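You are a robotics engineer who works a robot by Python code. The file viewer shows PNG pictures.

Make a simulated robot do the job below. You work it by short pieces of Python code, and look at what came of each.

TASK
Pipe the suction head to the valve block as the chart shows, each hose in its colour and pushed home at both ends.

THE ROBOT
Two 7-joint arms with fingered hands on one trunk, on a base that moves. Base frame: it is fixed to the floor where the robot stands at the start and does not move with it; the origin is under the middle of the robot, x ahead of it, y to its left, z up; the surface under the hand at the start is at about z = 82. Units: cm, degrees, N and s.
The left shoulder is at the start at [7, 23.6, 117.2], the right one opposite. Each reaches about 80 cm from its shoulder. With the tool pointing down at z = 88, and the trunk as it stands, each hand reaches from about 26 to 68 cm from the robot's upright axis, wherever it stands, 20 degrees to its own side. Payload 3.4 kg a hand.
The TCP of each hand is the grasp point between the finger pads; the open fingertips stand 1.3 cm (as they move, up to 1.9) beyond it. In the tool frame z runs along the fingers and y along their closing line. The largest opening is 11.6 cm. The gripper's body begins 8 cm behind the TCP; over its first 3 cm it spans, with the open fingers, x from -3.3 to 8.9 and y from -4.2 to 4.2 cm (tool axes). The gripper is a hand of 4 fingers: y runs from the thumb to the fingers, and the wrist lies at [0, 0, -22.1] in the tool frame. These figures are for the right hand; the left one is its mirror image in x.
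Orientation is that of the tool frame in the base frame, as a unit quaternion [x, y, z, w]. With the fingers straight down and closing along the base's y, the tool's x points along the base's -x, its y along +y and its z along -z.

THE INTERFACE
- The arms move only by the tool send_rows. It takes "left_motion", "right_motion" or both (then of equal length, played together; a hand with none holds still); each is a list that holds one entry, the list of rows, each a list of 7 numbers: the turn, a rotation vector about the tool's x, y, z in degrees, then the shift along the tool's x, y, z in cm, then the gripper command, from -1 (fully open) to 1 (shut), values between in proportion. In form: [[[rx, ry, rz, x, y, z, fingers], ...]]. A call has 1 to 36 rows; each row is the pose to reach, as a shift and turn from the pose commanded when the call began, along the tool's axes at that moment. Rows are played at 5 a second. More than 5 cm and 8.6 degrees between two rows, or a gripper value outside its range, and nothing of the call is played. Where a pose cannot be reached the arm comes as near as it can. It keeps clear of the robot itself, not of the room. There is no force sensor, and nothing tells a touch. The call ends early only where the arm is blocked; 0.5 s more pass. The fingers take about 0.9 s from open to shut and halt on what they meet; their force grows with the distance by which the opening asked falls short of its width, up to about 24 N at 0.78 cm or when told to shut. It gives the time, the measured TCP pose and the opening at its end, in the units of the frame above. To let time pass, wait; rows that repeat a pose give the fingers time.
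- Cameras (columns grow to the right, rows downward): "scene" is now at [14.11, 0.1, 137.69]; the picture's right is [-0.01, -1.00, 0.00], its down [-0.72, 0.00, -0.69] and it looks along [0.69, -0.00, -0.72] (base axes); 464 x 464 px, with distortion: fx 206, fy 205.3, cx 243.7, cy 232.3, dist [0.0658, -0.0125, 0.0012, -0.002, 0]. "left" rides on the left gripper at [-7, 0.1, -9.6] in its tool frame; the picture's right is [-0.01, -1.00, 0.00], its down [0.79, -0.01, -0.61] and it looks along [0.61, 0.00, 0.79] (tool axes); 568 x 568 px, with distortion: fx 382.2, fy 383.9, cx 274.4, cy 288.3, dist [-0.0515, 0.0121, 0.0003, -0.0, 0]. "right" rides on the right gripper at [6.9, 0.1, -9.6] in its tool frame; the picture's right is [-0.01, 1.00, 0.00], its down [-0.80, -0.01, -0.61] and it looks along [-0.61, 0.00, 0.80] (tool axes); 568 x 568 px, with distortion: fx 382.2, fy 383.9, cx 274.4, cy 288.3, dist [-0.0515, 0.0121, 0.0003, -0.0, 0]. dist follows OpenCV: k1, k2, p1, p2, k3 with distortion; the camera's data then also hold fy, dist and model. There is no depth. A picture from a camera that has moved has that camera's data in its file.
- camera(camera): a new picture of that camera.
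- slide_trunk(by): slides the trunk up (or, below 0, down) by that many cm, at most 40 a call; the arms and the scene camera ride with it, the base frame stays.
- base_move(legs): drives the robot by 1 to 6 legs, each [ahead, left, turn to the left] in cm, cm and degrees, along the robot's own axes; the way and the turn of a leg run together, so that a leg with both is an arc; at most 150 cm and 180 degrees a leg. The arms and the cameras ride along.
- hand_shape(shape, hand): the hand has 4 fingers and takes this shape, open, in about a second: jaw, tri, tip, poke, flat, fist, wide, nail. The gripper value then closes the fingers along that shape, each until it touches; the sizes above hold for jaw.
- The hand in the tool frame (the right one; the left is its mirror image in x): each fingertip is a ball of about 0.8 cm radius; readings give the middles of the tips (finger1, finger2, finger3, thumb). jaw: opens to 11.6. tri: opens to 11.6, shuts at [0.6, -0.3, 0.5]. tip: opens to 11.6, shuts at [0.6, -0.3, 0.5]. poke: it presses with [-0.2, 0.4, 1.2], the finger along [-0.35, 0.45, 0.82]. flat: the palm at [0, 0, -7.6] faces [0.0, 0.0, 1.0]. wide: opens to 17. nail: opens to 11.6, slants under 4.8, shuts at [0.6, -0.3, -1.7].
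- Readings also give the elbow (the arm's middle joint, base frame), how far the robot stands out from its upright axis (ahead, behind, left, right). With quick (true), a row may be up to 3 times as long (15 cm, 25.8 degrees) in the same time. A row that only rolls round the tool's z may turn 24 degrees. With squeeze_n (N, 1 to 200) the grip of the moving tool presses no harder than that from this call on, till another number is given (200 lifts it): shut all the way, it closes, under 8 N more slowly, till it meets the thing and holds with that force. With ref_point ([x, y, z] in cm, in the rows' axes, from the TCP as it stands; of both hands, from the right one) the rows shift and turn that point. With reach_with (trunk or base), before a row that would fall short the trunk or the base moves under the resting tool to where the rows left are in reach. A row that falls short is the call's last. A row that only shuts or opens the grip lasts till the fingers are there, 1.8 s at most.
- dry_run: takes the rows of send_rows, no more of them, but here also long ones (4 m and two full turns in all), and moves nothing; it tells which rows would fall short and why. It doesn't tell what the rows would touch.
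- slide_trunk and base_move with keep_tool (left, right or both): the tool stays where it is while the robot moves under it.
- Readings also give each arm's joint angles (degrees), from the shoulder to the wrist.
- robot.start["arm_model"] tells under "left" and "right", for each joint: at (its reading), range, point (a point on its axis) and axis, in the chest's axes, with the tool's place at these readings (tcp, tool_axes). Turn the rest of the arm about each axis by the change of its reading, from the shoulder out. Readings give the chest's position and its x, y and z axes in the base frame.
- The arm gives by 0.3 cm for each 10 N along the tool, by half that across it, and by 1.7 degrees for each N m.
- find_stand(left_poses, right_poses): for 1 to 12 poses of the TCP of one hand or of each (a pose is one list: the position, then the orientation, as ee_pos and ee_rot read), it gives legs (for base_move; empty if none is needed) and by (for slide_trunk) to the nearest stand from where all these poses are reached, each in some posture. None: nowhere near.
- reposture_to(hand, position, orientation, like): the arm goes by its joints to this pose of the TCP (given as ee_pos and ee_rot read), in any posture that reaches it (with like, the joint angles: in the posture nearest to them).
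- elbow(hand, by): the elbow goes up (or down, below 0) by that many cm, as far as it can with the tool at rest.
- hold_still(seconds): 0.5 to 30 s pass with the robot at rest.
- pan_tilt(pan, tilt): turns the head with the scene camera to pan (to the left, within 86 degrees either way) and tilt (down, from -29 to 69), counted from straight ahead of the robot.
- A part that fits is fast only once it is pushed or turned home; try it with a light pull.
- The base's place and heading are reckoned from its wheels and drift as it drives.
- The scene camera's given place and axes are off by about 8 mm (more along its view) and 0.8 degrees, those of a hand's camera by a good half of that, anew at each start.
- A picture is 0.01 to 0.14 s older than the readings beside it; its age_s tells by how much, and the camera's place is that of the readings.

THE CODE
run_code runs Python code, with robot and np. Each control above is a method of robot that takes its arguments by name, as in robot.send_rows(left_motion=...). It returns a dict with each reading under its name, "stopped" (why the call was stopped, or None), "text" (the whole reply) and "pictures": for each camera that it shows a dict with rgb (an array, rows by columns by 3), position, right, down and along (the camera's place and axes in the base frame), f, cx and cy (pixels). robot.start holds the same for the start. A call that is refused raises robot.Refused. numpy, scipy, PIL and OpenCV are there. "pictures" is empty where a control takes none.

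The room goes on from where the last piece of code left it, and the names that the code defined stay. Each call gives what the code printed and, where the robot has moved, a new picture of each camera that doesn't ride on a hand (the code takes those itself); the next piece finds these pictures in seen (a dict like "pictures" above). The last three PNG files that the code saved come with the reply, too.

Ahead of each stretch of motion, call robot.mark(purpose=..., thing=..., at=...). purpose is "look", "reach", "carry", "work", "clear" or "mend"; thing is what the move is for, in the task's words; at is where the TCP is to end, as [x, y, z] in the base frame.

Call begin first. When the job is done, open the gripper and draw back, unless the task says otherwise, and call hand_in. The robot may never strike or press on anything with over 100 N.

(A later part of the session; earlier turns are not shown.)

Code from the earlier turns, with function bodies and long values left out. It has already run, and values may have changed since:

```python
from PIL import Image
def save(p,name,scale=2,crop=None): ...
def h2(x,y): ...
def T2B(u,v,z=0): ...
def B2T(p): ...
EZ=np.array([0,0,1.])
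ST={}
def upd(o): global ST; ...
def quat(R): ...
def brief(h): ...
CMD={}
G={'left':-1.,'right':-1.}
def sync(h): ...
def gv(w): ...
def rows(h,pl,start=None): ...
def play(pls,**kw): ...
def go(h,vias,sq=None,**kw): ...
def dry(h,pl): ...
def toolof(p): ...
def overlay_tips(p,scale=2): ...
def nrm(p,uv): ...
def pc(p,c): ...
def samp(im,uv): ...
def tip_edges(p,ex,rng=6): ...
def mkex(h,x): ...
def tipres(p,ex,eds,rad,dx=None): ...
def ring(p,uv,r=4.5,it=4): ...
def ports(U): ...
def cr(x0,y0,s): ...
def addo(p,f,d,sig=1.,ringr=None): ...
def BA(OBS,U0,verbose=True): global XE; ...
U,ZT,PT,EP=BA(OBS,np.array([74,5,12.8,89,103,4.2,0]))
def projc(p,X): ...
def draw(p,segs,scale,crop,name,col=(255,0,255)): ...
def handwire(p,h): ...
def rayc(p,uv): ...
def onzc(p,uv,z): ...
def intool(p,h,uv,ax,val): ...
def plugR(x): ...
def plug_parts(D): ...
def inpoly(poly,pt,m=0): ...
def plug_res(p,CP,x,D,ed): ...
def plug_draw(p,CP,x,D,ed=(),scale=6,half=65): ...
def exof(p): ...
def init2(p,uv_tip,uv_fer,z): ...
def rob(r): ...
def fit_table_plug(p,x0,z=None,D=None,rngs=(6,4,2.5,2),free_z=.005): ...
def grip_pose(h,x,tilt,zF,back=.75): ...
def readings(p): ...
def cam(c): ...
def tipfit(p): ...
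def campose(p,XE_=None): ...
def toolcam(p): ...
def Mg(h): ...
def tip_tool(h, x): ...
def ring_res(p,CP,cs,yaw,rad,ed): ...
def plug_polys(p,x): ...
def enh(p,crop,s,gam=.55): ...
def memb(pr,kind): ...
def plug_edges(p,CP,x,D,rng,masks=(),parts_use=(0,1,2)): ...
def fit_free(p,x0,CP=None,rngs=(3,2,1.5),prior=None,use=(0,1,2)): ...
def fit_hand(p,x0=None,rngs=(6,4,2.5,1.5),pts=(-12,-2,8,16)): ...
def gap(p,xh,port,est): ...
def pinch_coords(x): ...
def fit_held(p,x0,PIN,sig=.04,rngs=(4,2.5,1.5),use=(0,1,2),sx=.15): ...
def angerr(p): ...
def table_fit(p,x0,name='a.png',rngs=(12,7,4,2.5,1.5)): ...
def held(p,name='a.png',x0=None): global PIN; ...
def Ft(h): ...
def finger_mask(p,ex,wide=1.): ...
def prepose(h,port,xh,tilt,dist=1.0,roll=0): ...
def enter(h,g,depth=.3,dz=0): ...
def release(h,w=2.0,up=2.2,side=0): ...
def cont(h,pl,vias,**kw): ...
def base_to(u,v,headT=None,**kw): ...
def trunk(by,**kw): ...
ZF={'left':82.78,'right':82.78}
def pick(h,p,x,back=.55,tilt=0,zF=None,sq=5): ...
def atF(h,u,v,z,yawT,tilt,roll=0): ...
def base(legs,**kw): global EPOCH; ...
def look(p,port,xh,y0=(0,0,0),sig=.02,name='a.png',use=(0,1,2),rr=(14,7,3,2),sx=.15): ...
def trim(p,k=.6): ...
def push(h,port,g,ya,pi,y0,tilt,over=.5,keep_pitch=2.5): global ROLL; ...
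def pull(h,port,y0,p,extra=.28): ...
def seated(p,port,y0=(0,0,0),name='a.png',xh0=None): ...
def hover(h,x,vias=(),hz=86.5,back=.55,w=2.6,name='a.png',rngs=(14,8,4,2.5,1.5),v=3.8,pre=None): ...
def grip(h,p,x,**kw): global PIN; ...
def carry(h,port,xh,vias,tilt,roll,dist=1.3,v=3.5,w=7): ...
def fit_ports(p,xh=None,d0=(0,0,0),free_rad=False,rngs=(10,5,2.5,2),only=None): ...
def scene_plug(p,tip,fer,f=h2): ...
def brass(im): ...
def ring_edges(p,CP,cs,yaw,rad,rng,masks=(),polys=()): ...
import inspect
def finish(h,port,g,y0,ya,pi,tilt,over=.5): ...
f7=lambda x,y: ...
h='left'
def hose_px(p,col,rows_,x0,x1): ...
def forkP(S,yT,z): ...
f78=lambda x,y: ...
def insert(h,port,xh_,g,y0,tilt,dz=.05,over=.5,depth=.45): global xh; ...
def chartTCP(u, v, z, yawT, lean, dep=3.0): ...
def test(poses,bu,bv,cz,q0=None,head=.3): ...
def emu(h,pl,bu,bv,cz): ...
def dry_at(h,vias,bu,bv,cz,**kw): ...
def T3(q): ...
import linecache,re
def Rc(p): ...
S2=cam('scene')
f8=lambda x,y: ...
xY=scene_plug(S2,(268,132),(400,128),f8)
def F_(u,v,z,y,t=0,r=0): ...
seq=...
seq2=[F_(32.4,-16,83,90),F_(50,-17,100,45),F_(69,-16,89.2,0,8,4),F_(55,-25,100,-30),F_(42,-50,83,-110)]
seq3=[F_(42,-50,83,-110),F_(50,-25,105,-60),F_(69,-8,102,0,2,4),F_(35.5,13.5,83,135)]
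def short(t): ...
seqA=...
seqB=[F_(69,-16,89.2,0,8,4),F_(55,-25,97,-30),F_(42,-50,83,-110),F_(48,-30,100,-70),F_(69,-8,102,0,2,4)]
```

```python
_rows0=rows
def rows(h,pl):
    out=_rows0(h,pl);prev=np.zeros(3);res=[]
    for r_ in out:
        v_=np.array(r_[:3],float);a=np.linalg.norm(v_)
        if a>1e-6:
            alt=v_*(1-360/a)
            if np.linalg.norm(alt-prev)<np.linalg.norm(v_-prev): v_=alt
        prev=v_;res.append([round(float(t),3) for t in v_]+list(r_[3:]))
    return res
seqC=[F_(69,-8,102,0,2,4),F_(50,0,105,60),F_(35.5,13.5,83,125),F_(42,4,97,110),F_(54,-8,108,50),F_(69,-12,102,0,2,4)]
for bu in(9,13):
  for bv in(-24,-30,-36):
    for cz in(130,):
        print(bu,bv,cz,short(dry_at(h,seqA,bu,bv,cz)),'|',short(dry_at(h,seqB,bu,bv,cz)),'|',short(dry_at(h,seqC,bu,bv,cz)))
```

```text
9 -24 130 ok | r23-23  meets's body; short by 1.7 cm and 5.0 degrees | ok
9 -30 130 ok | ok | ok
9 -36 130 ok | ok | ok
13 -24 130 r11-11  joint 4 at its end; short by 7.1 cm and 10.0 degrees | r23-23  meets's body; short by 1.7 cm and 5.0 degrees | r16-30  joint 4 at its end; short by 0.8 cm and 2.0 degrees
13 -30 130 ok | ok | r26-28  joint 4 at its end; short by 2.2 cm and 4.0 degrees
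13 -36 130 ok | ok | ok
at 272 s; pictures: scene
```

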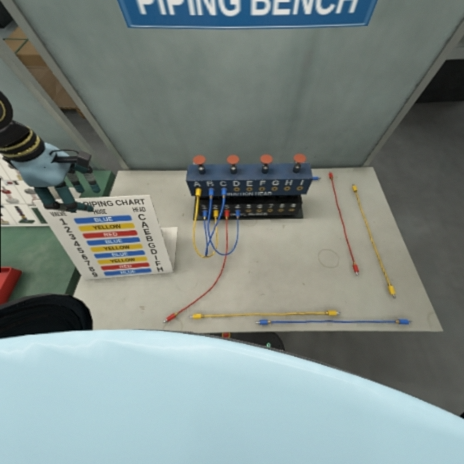

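```python
seqD=[F_(69,-12,102,0,2,4),F_(55,-30,100,90),F_(50.5,-49.5,83,180),F_(48,-42,90,150),F_(52,-30,95,70),F_(69,-25,89.2,0,8,4),F_(55,-35,100,90),F_(42.7,-61,83,180),F_(42,-45,92,140),F_(52,-26,97,60),F_(69,-20.6,89.2,0,8,0)]
seqE=[F_(69,-20,95,0),F_(70,-48,83,-20),F_(69,-16,102,0,2,4),F_(50,-30,97,-60),F_(37,-39,83,-120),F_(48,-28,102,-70),F_(69,-20,102,0,2,4)]
for b in[(10,-36,130),(10,-41,130),(12,-44,130)]:
    print(b,[short(dry_at(h,s,*b)) for s in(seqA,seqB,seqC,seqD,seqE)])
Sg=cam('scene');Image.fromarray(enh(Sg,(180,320,330,370),6,.5)).save('a.png')
for z in(10,20,30): print(z,[B2T(onzc(Sg,h2(*q),z))[:2]-B2T(np.r_[ST['robot x, y, heading'][:2],0])[:2] for q in[(452,670),(537,690),(568,695),(545,668)]])
print({k:v for k,v in robot.start.items() if k not in('pictures','arm_model','text')})
```

```text
(10, -36, 130) ['ok', 'ok', 'ok', "r28-28  meets's body; short by 3.5 cm and 9.0 degrees", 'r12-13  the arm is stretched; short by 6.2 cm and 3.0 degrees']
(10, -41, 130) ['ok', 'ok', 'ok', 'ok', 'r12-12  the arm is stretched; short by 3.0 cm and 1.0 degrees']
(12, -44, 130) ['ok', 'ok', 'ok', 'ok', 'ok']
10 [array([17.66, 10.01]), array([ 11.7 , -16.19]), array([ 10.25, -25.52]), array([ 17.55, -19.19])]
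20 [array([17.35,  9.25]), array([ 11.79, -15.16]), array([ 10.44, -23.85]), array([ 17.25, -17.95])]
30 [array([17.03,  8.49]), array([ 11.88, -14.12]), array([ 10.63, -22.18]), array([ 16.94, -16.71])]
{'stopped': None, 'time_s': 0.0, 'left_ee_pos': [37.35, 29.75, 122.39], 'left_ee_rot': [-0.001, 1.0, -0.001, 0.0], 'left_gripper_width': 11.59, 'left_shape': 'jaw', 'left_fingertips': [[-1.84, 6.61, 0.49], [1.85, 6.56, 0.51], [1.84, -6.62, 0.5], [-1.92, -6.63, 0.48]], 'left_joint angles': [-2.2, 134.5, 29.2, 101.3, -40.6, 99.8, -61.1], 'left_elbow': [10.3, 42.17, 137.25], 'right_ee_pos': [52.24, -6.03, 126.29], 'right_ee_rot': [0.0, 1.0, -0.001, 0.0], 'right_gripper_width': 11.57, 'right_shape': 'jaw', 'right_fingertips': [[1.93, 6.57, 0.54], [-1.9, 6.63, 0.51], [-1.92, -6.62, 0.51], [1.9, -6.59, 0.53]], 'right_joint angles': [130.7, -4.8, -113.0, 26.7, -48.4, 115.1, 122.5], 'right_elbow': [28.17, -18.72, 133.89], 'trunk travel left (down, up)': [-67.8, 26.2], 'robot x, y, heading': [0.06, -0.21, 0.0], 'stands out': [57.2, 26.3, 50.0, 29.3], 'chest position': [0.28, 0.07, 117.2], 'chest axes': [[1.0, 0.0, -0.0024], [0.0, 1.0, -0.0011], [0.0024, 0.0011, 1.0]], 'head pan, tilt': [-0.3, 46.1]}
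at 272 s; pictures: scene, a.png
```

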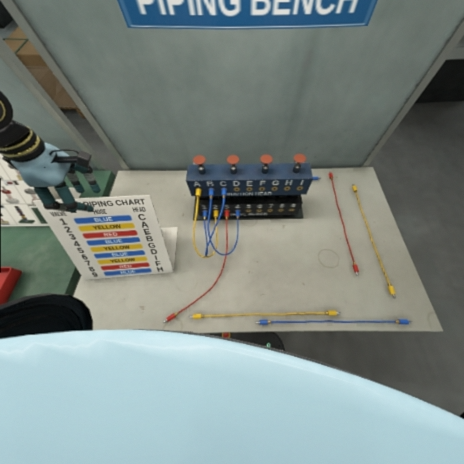

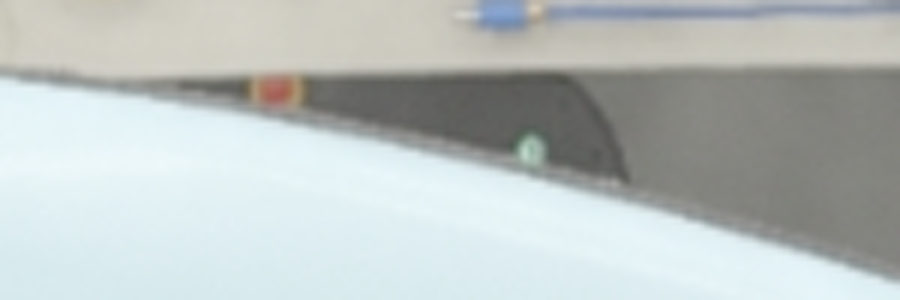

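```python
COL='yellow';x=xY.copy();x[:3]+=T2B(-.6,.3,0)
robot.mark(purpose='reach',thing='yellow hose for valve 5',at=grip_pose(h,x,0,ZF[h],.55)[0].tolist())
base_to(12,-44);trunk(-9)
upd(robot.hand_shape(shape='nail',hand='left'));G[h]=-1.;brief(h)
Sx=cam('scene');save(Sx,'b.png',2)
for n,q in dict(A=ports(U)['A'],I=ports(U)['I'],p5=ports(U)['5'],p9=ports(U)['9'],Y=x[:3]).items(): print(n,(projc(Sx,q)[0]+.5)*2-.5)
```

```text
base T [ 12.27 -44.12] headT -13.3 None
left T [ 56.07  -8.67 106.76] q [ 75. 101. -79. 118.  91. -85.  32.] w 11.52 elbowT [ 29.   4. 132.] chest [22.0, -40.17, 130.15] base [21.93, -40.2, -0.2] t 277.7
A [126.87 329.01]
I [369.94 329.2 ]
p5 [290.28 386.06]
p9 [388.92 384.99]
Y [120.66 625.15]
at 278 s; pictures: scene, b.png
```

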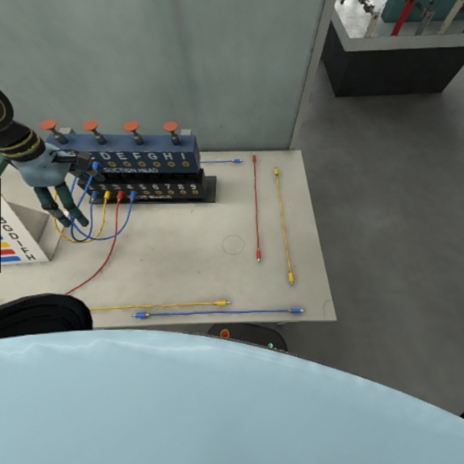

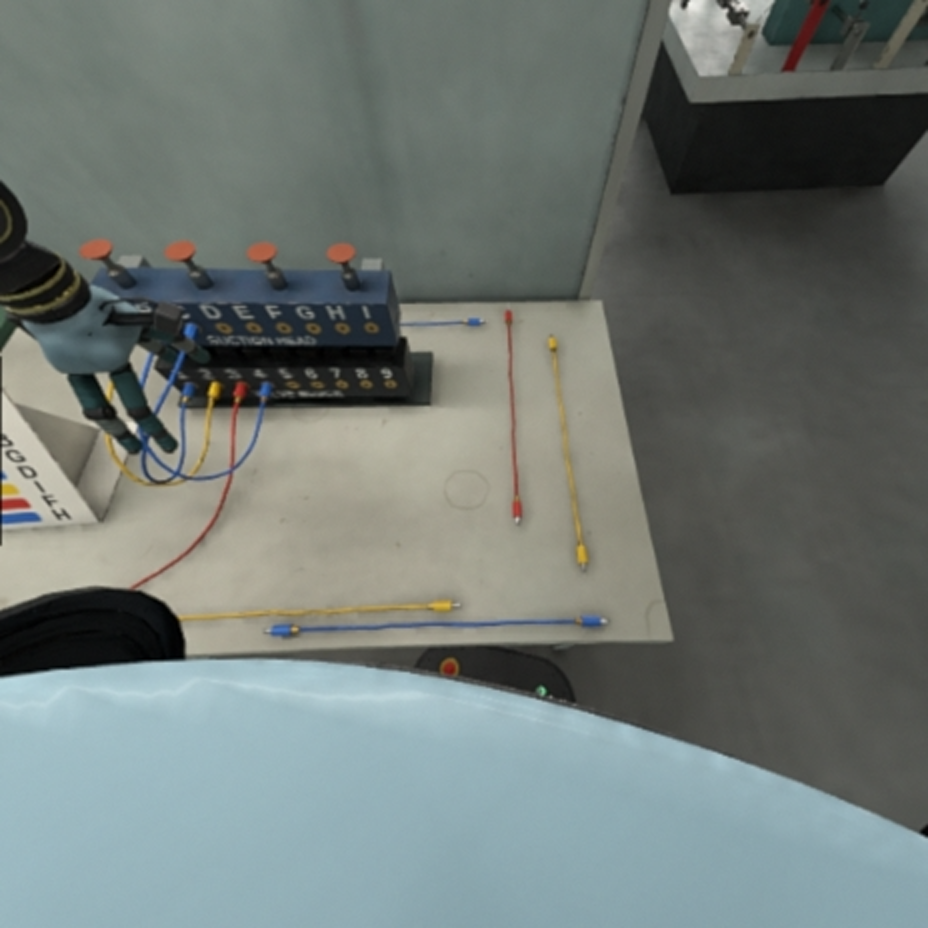

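```python
Lp,x=hover(h,x,vias=[F_(46,-1,101,91)],rngs=(22,14,8,4,2.5,1.5),v=4.2)
```

```text
left T [34.96  3.72 84.43] q [  66.  118. -128.  112.   76.  -31.   10.] w 2.6 elbowT [ 20.   4. 133.] chest [21.92, -40.27, 130.18] base [21.93, -40.2, -0.2] t 281.1
trim [ 0.26  0.09 -0.28]
plug T [34.64  5.41 82.56] yawT 90.5 pitch 0.2 roll -0.2 res 0.18 222
at 281 s; pictures: scene, a.png
```

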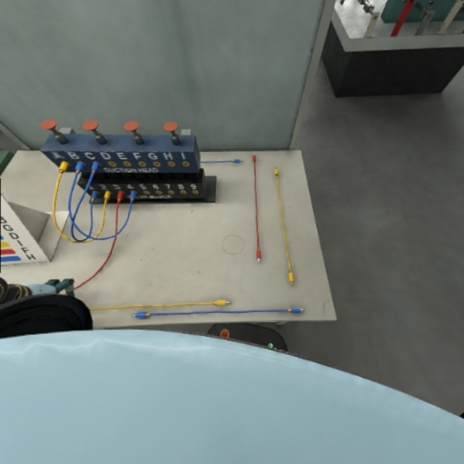

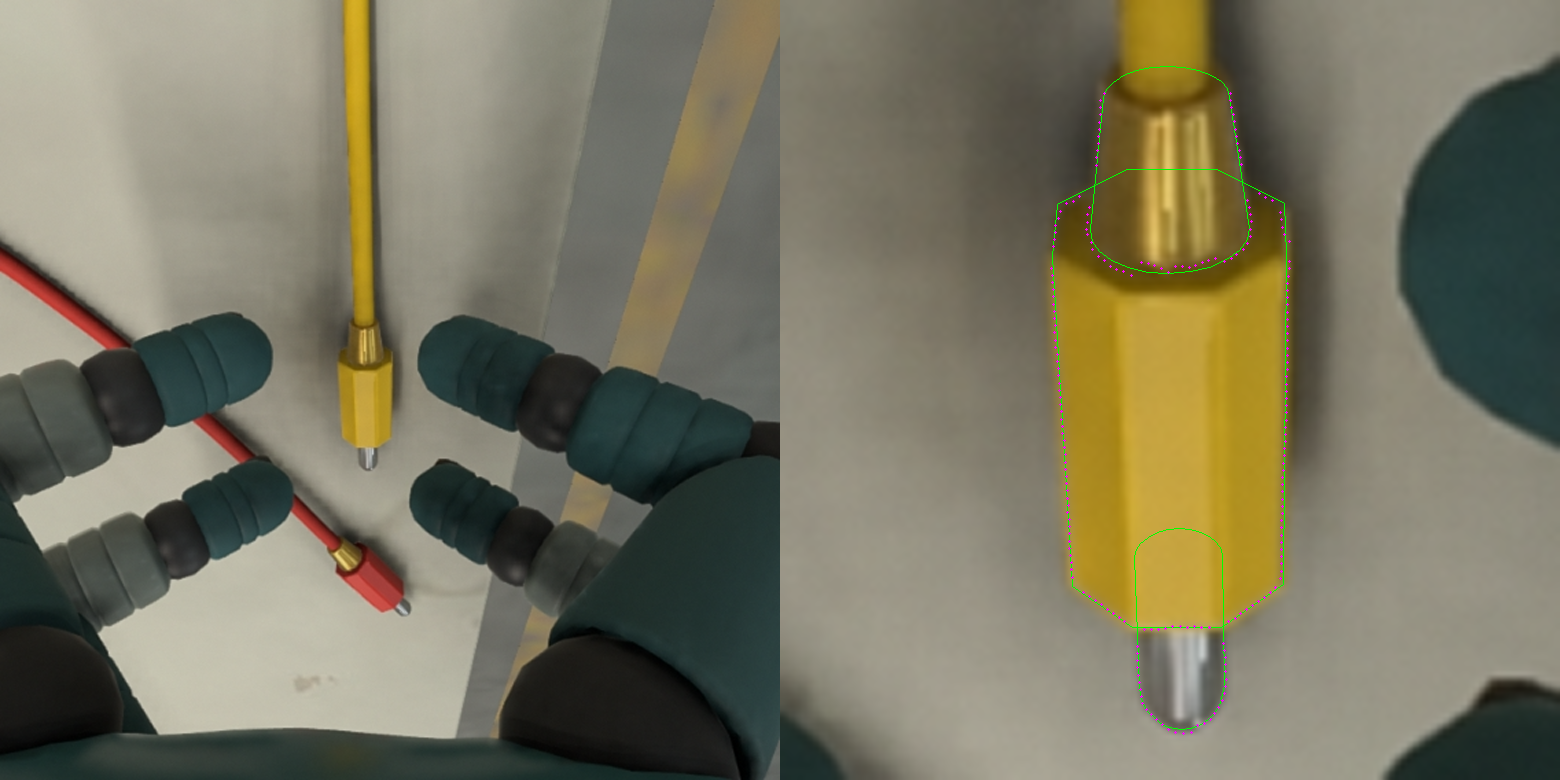

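```python
xh=grip(h,Lp,x,zF=82.9)
robot.mark(purpose='carry',thing='yellow plug to valve 5',at=prepose(h,'5',xh,3.5,1.5,4)[0].tolist())
xh,g,y0,est,ya,pi=carry(h,'5',xh,[F_(41,2.5,92,82),F_(52,-7,104,50),F_(61,-13.5,100,14,2,3)],3.5,4,dist=1.6)
```

```text
grip lag [ 0.06  0.18 -0.02] tips [0.83, 1.28, -1.3, -0.73] free [ 0.36 -0.06 -0.26  1.33  1.24  1.26] held [ 0.51 -0.07 -0.39  1.46  2.07  2.44] 172 0.22
left T [ 65.61 -12.01  87.07] q [ 57.  70. -86.  87.  74. -62. -57.] w 0.18 elbowT [ 40.  -1. 124.] chest [22.01, -40.18, 130.17] base [21.93, -40.2, -0.2] t 288.8
[0.77, 1.28, -1.23, -0.73]
plug [ 0.51 -0.08 -0.36  1.36  3.08  3.1 ] 0.25 140 pin [-0.49  0.09  0.39] | port [ 72.12 -12.39  88.85] 0.03 91 | GAP [ 1.62 -0.13 -0.03] yaw -1.2 pitch 6.5 lag [-0.2  -0.21 -0.04]
at 289 s; pictures: scene, b.png, a.png
```

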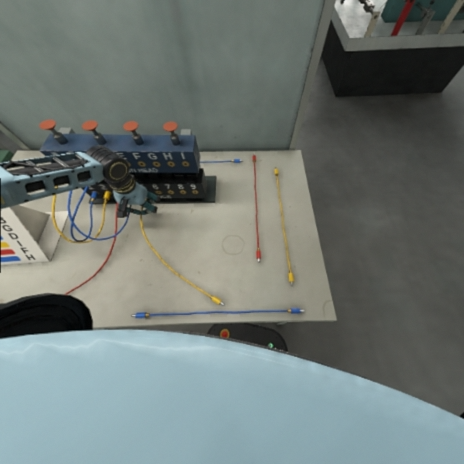

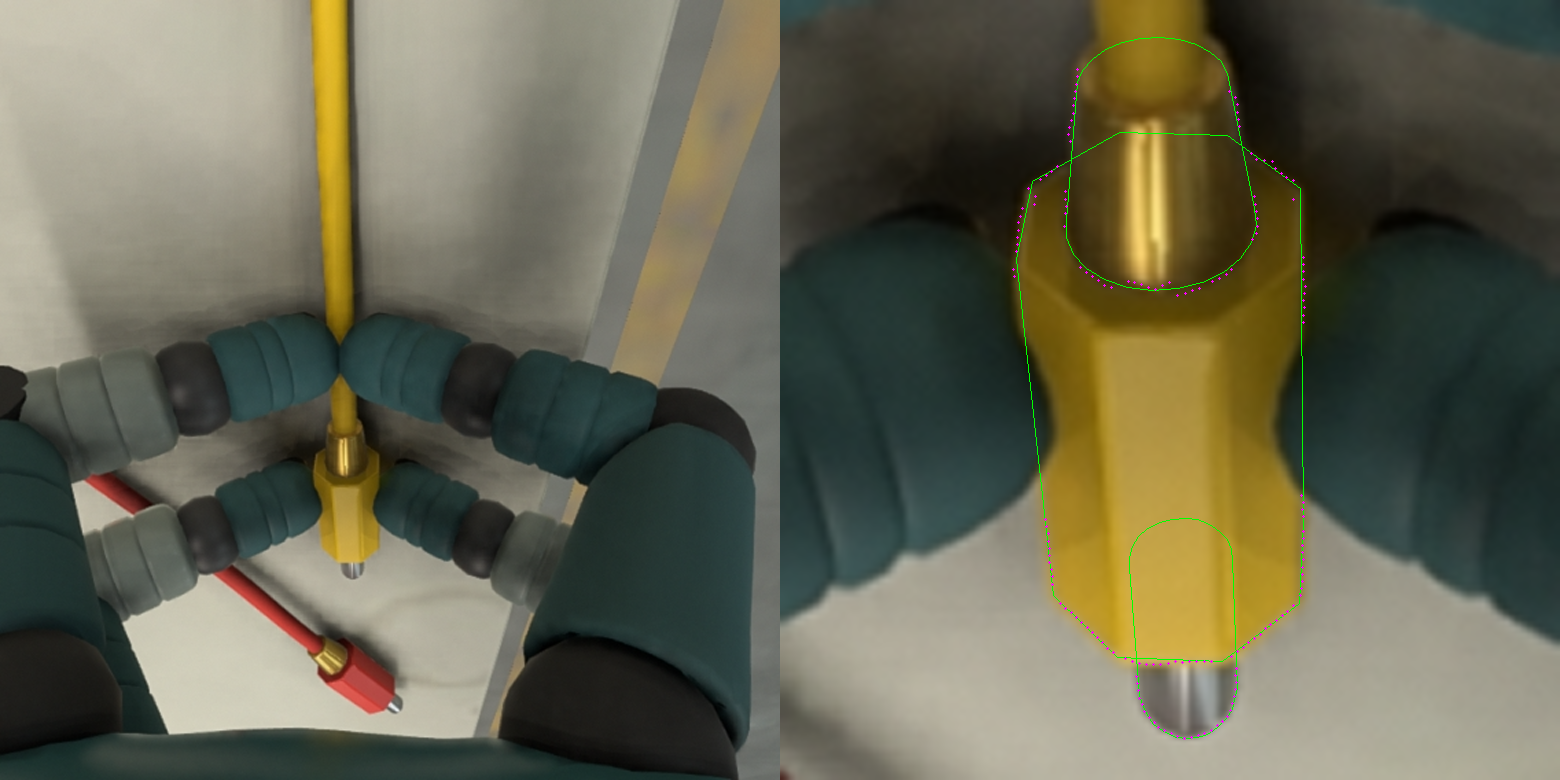

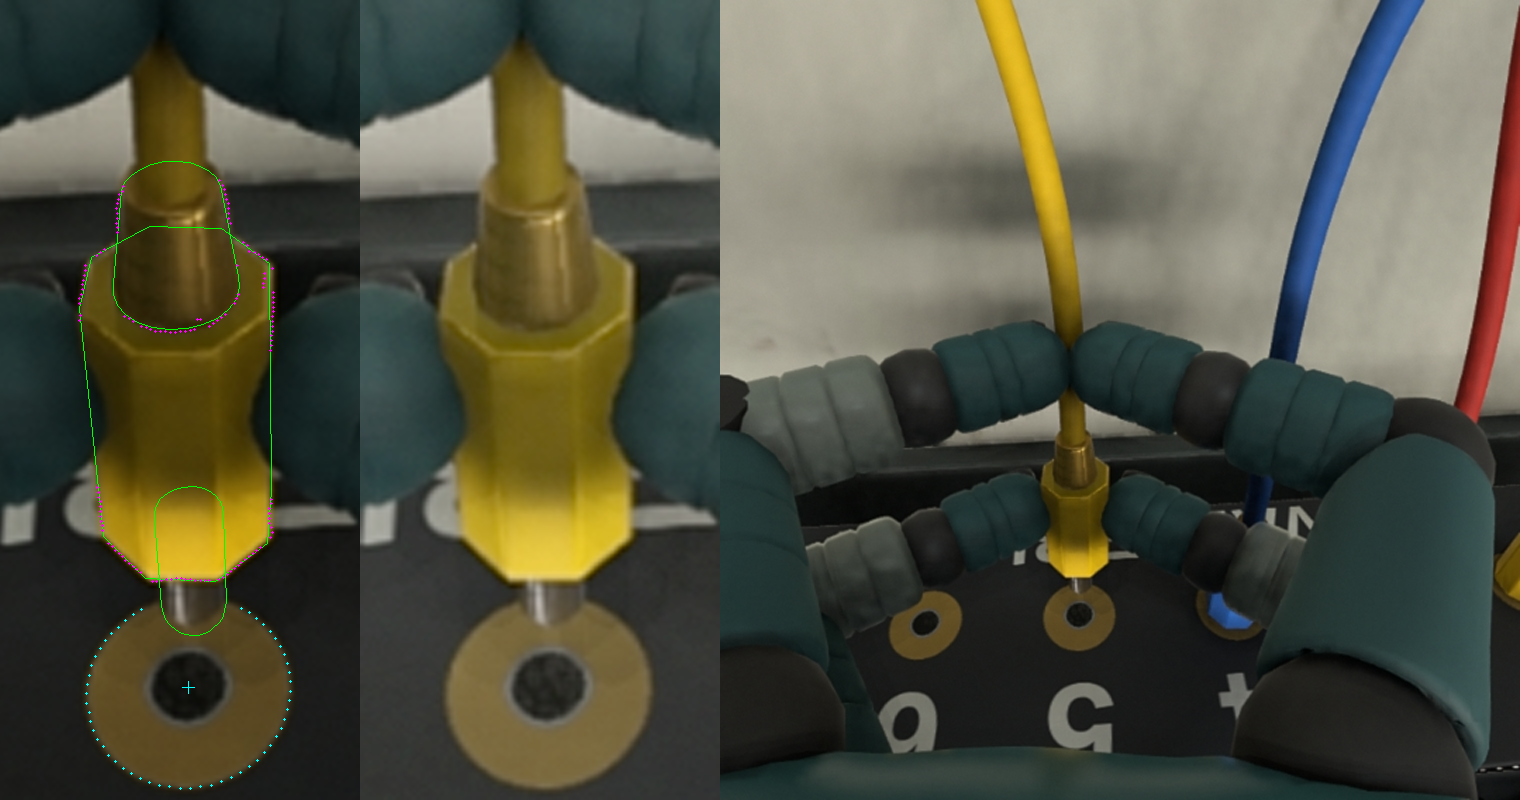

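```python
_seated0=seated
def seated(p,port,y0=(0,0,0),name='a.png',xh0=None):
    global XS
    err=None
    for x0 in([xh0] if xh0 is not None else [XS,xh] if name=='c.png' else [xh,xh-np.array([.15,0,.05,0,2,0])]):
        try:
            out=_seated0(p,port,y0,name,x0);XS=out[1];return out
        except ValueError as e: err=e
    save(p,name,1.5);raise err
XS=xh
ok,g,y0,ya,pi=insert(h,'5',xh,g,y0,8,dz=.03,over=.55)
```

```text
plug [ 0.45 -0.08 -0.37  1.37  2.27  3.35] 0.37 142 pin [-0.43  0.09  0.39] | port [ 72.07 -12.47  88.8 ] 0.06 40 | GAP [-0.43 -0.02 -0.1 ] yaw -1.2 pitch 5.7 lag [-0.05 -0.15  0.1 ]
DEPTH 1.17 side -0.01 27 plug [ 0.36 -0.12 -0.35  1.77 -3.64  3.58] 116 yaw -0.2 pitch 4.3 lag [-0.61 -0.21  0.19]
DEPTH 1.18 side -0.01 29 plug [ 0.49 -0.1  -0.4   2.11 -3.13  3.95] 108 yaw 0.3 pitch 4.8 lag [ 0.3  -0.17 -0.02]
DONE 5
at 293 s; pictures: scene, a.png, b.png, c.png
```

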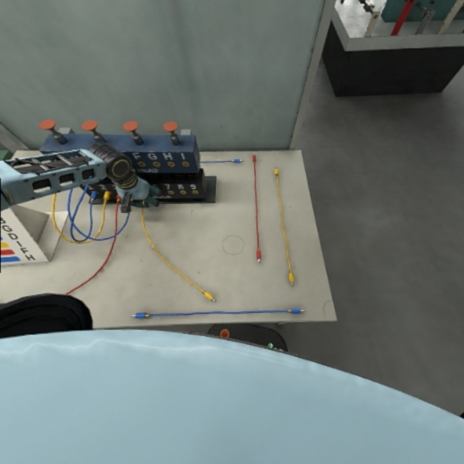

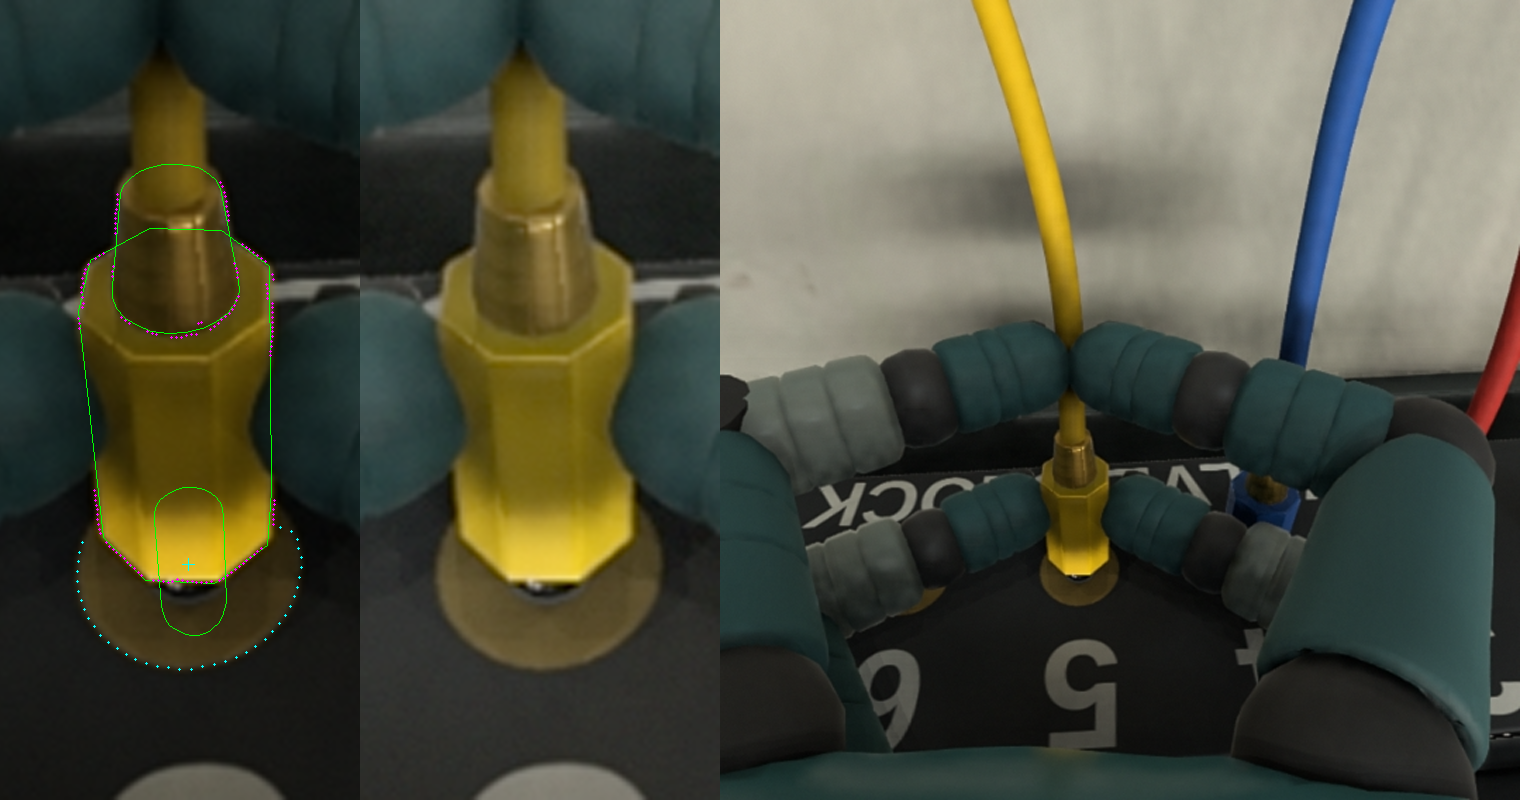

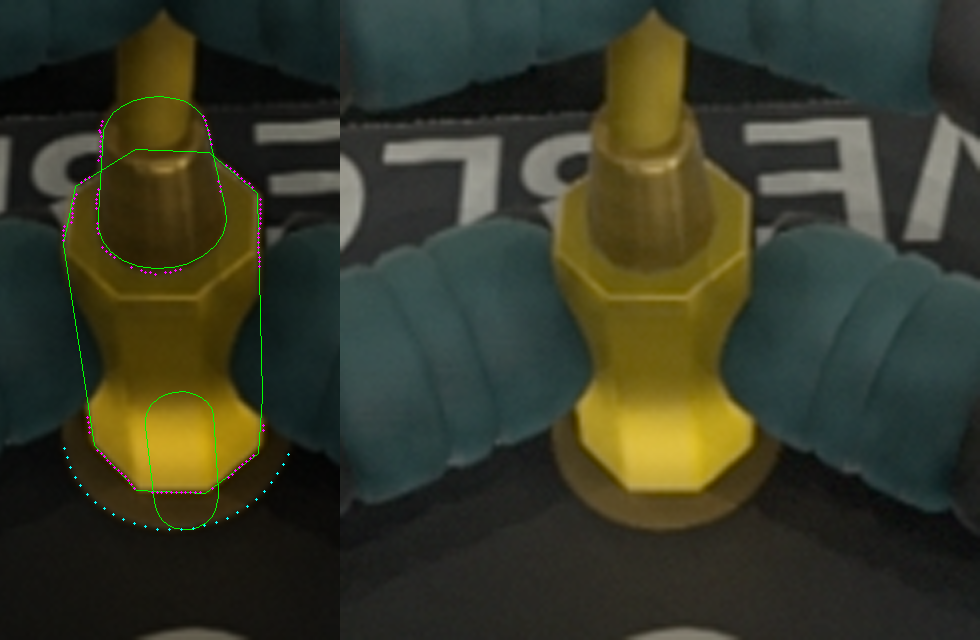

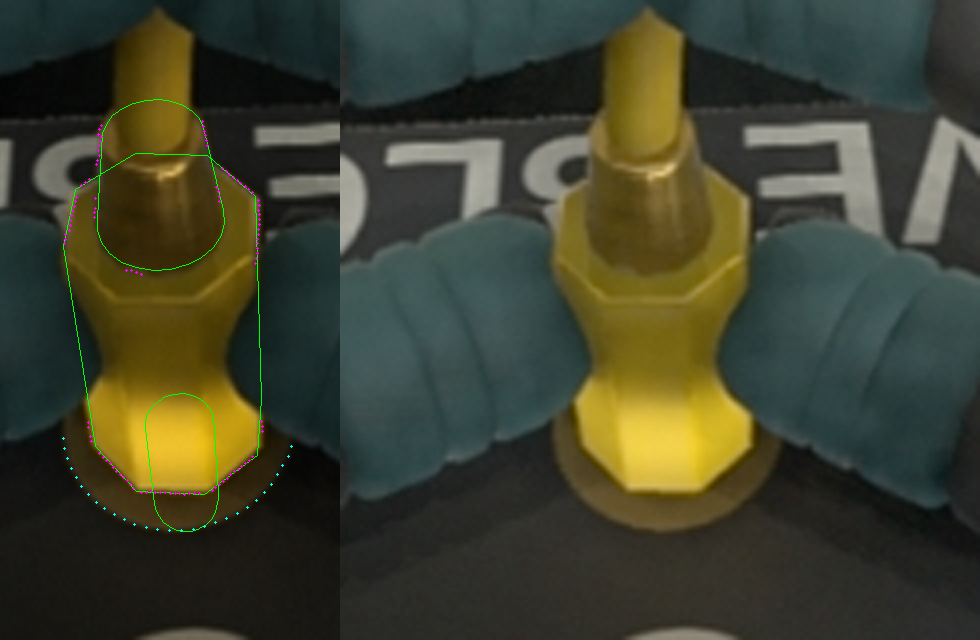

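```python
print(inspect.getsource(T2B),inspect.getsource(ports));U[:2]+=T2B(-.08,-.35)[:2];print(B2T(ports(U)['6']))
COL='blue';x=scene_plug(Sx,(264,631),(301,630));x[:3]+=T2B(-.5,0,0)
robot.mark(purpose='clear',thing='yellow plug in valve 5',at=(CMD[h][0]+EZ*2.2).tolist())
play({h:release(h,side=-.25)})
robot.mark(purpose='reach',thing='blue hose for valve 6',at=grip_pose(h,x,0,ZF[h],.55)[0].tolist())
Lp,x=hover(h,x,vias=[F_(62,-14.5,94.5,10,5,2),F_(45,-16,93,60)],rngs=(22,14,8,4,2.5,1.5),v=4.2)
```

```text
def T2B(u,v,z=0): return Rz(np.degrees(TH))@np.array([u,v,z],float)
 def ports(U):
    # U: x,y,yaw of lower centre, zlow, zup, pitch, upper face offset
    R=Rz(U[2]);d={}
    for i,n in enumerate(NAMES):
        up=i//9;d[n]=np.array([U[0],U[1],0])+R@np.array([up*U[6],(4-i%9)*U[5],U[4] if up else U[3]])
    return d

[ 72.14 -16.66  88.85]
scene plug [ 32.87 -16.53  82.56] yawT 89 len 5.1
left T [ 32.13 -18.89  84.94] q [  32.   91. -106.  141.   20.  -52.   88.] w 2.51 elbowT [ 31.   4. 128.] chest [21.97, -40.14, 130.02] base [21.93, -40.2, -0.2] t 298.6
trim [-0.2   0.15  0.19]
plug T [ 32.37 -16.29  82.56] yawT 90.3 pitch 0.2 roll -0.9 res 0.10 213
at 299 s; pictures: scene, a.png
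```

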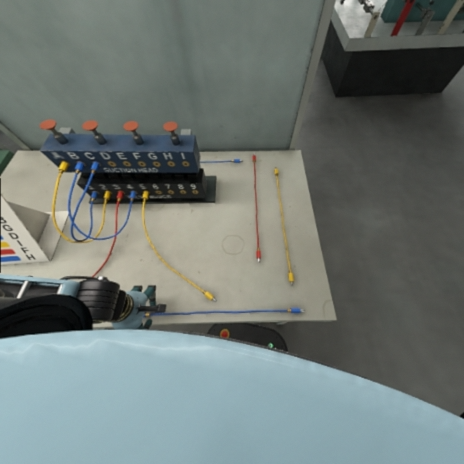

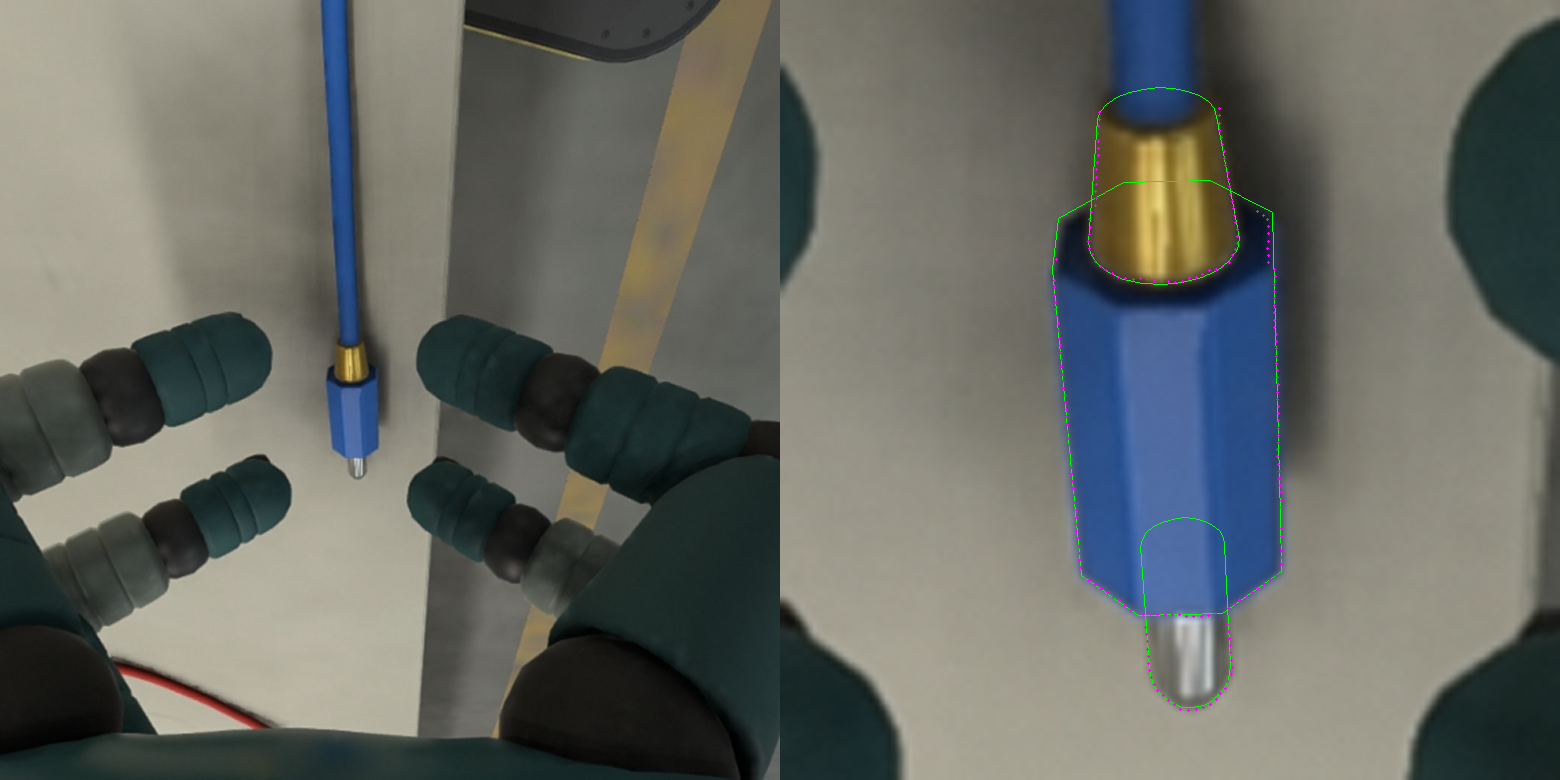

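```python
xh=grip(h,Lp,x,zF=82.72)
robot.mark(purpose='carry',thing='blue plug to valve 6',at=prepose(h,'6',xh,3.5,1.5,4)[0].tolist())
xh,g,y0,est,ya,pi=carry(h,'6',xh,[F_(39,-15.5,89,84),F_(48,-16,98,62),F_(55,-18,101,38),F_(62,-18,97,12,2,3)],3.5,4,dist=1.5)
```

```text
grip lag [-0.06  0.13  0.14] tips [1.09, 1.47, -1.4, -0.99] free [ 0.49 -0.04 -0.29  0.77  1.37  1.15] held [ 0.61 -0.05 -0.39  0.82  2.01  2.78] 207 0.19
left T [ 65.95 -16.76  87.05] q [ 54.  64. -82.  88.  69. -66. -50.] w 0.25 elbowT [ 41.  -3. 122.] chest [22.15, -40.16, 130.35] base [21.93, -40.2, -0.2] t 305.3
[0.81, 1.27, -1.27, -0.83]
plug [ 0.61 -0.05 -0.37  0.31  3.12  4.71] 0.25 172 pin [-0.59  0.05  0.4 ] | port [ 72.03 -16.78  88.85] 0.04 91 | GAP [ 1.25  0.29 -0.02] yaw -1.7 pitch 6.4 lag [ 0.16 -0.33 -0.02]
at 305 s; pictures: scene, b.png, a.png
```

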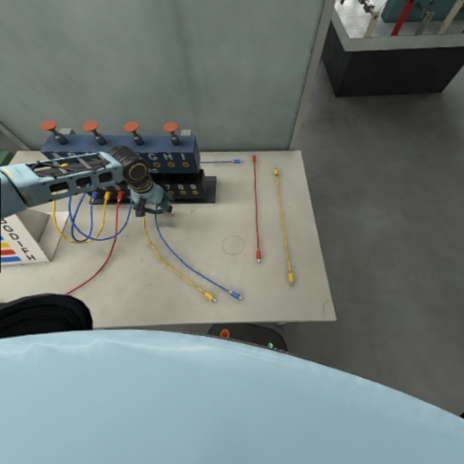

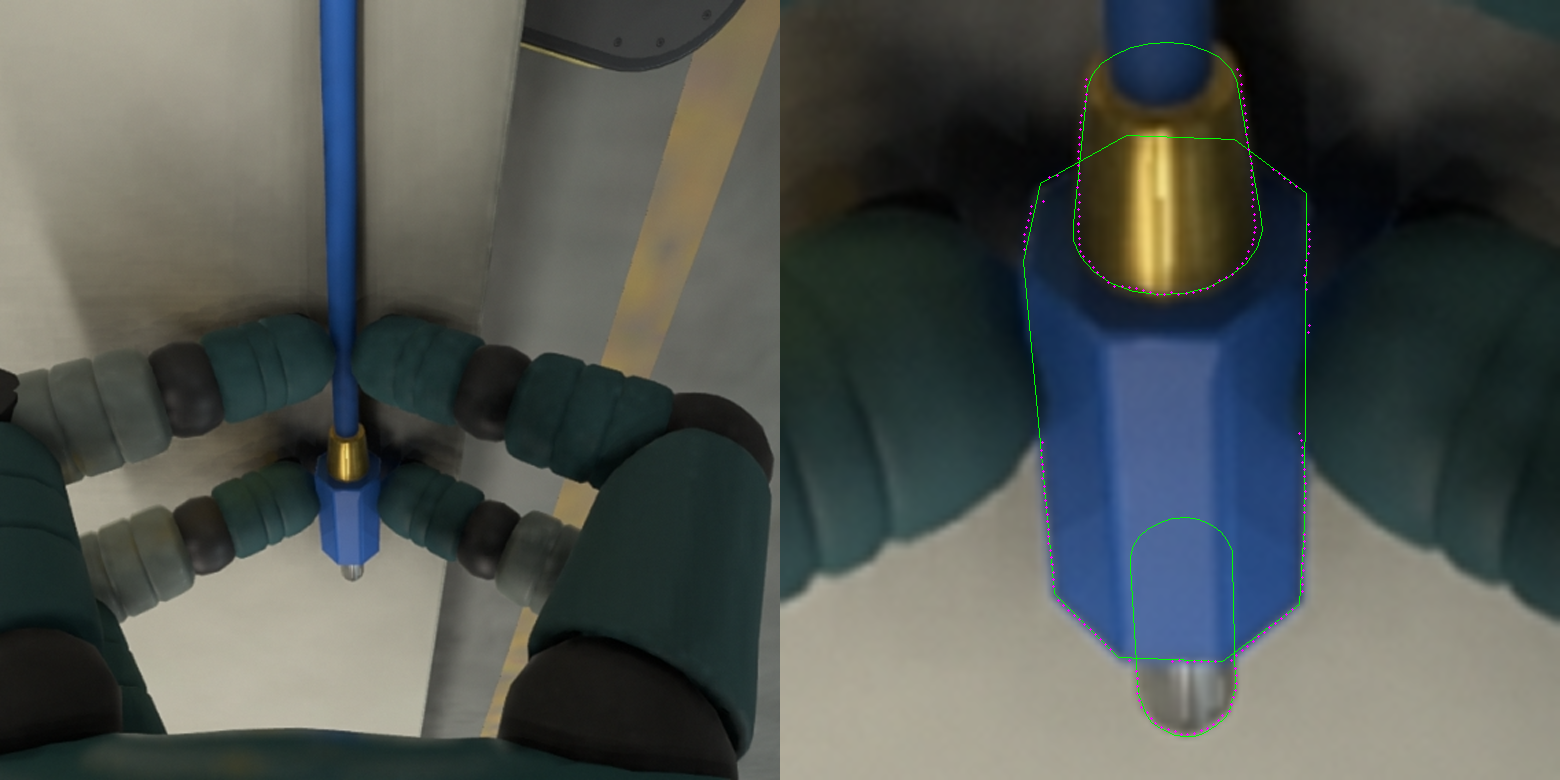

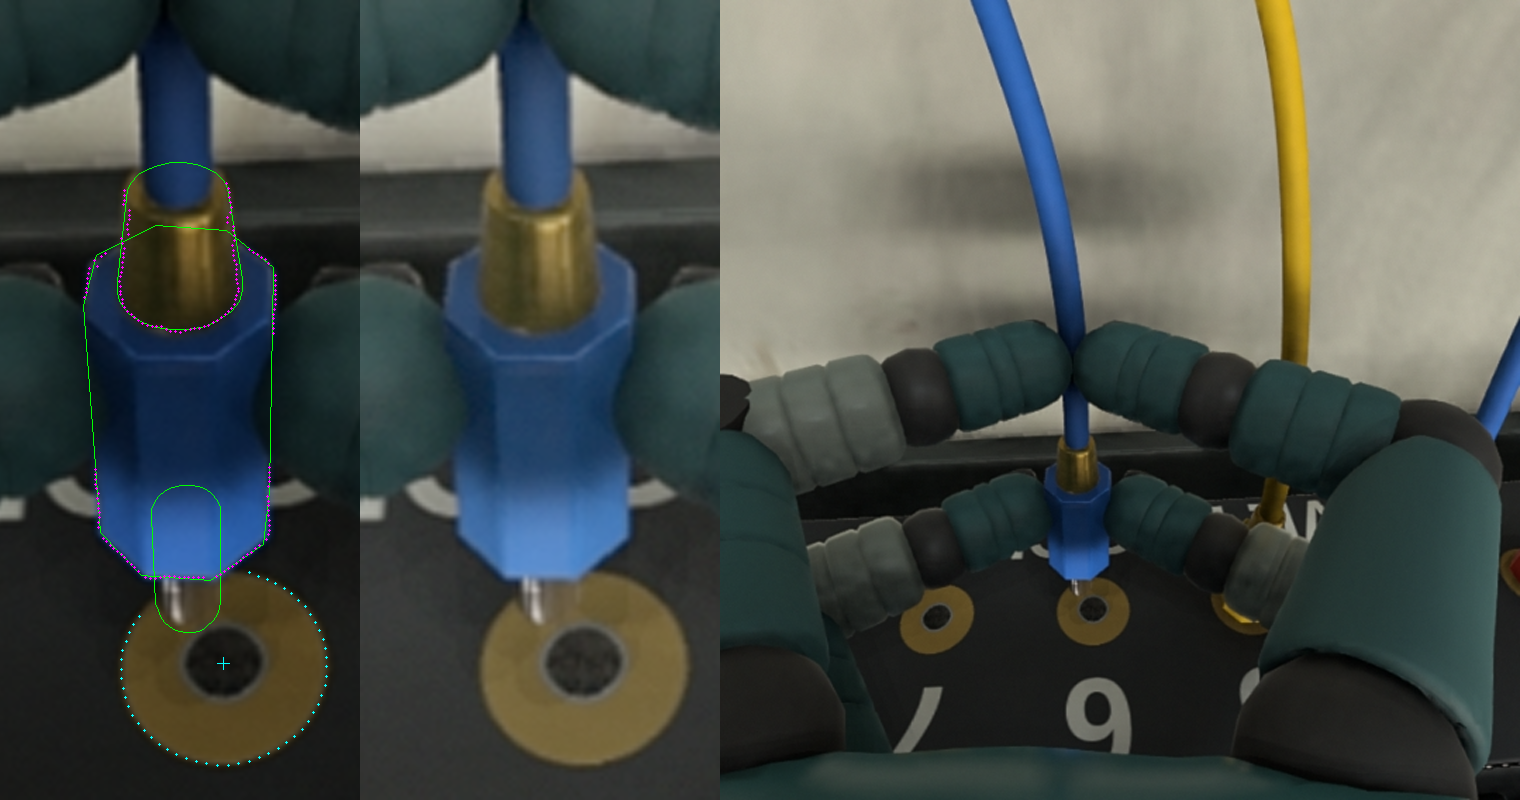

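```python
ok,g,y0,ya,pi=insert(h,'6',xh,g,y0,8,dz=.02,over=.55)
```

```text
plug [ 0.56 -0.06 -0.37  0.06  3.28  4.38] 0.39 173 pin [-0.53  0.06  0.4 ] | port [ 72.08 -16.74  88.82] 0.05 54 | GAP [-0.19 -0.03 -0.05] yaw -2.1 pitch 6.6 lag [-0.13 -0.12 -0.02]
DEPTH 1.11 side -0.02 31 plug [ 0.5  -0.07 -0.44  1.82 -3.87  1.34] 162 yaw 0.0 pitch 3.9 lag [-0.61 -0.1   0.04]
DEPTH 1.12 side -0.01 31 plug [ 0.57 -0.06 -0.44  1.83 -4.17  2.53] 158 yaw 0.1 pitch 3.6 lag [ 0.15 -0.07  0.01]
DONE 6
at 310 s; pictures: scene, a.png, b.png, c.png
```

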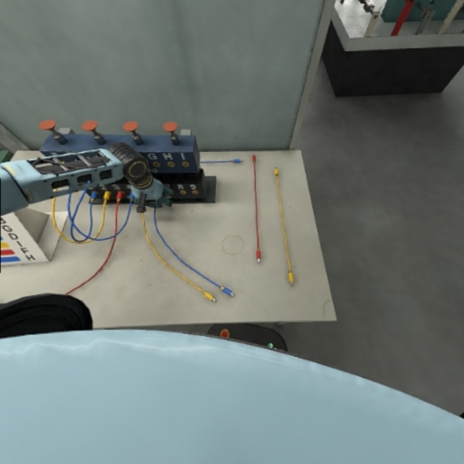

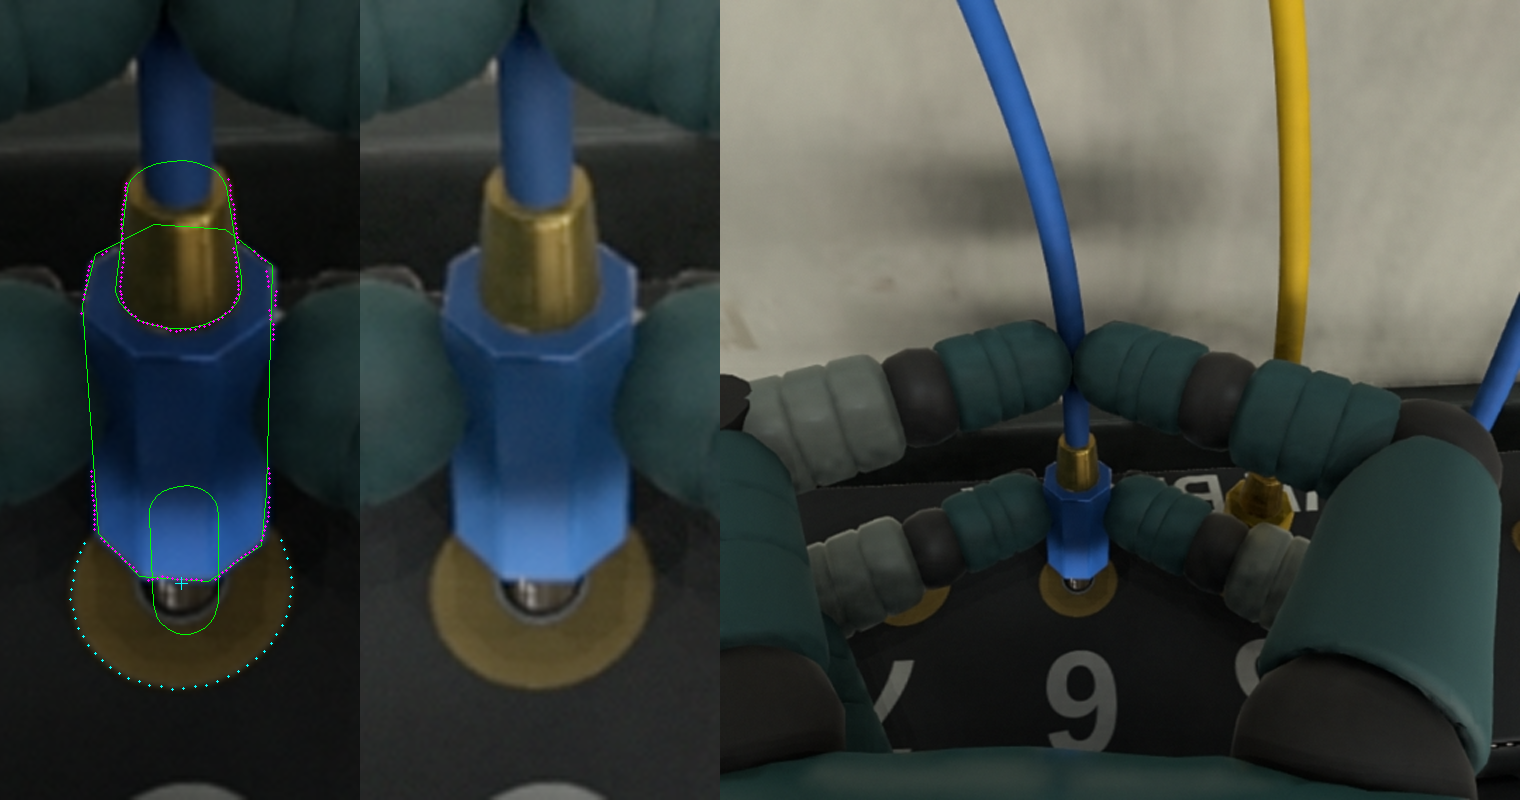

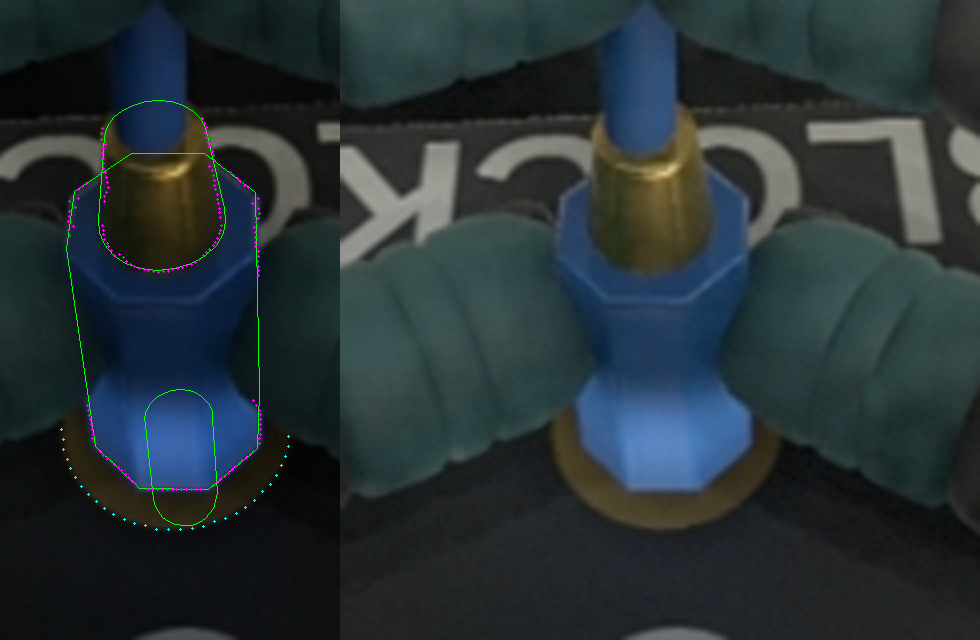

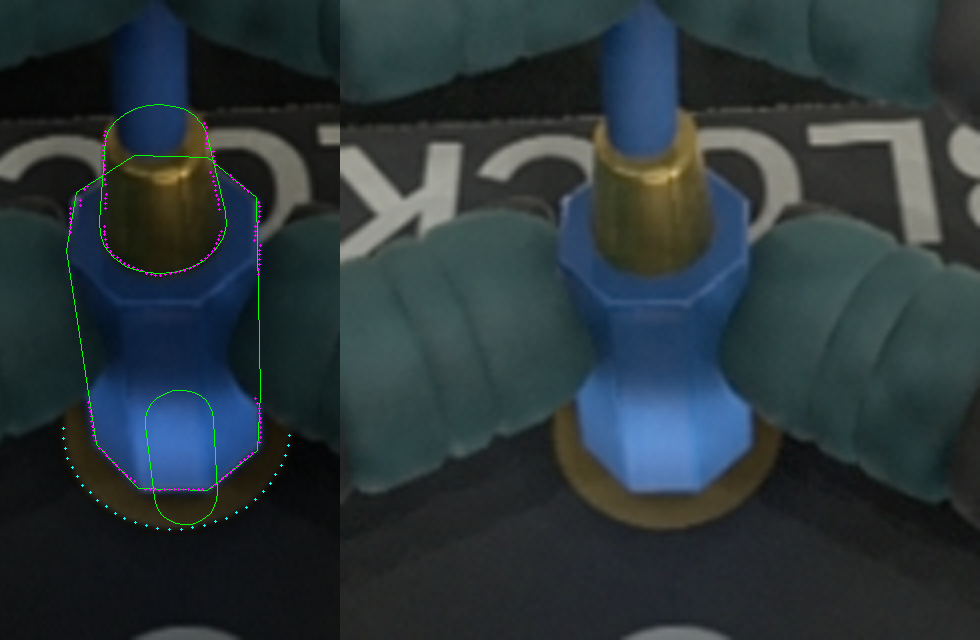

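```python
Sx=cam('scene');Image.fromarray(enh(Sx,(130,190,270,330),7,.9)).save('a.png')
def zf(x0,y0_,s): return lambda x,y:((x+.5)/s-.5+x0,(y+.5)/s-.5+y0_)
```

```text
at 310 s; pictures: a.png
```

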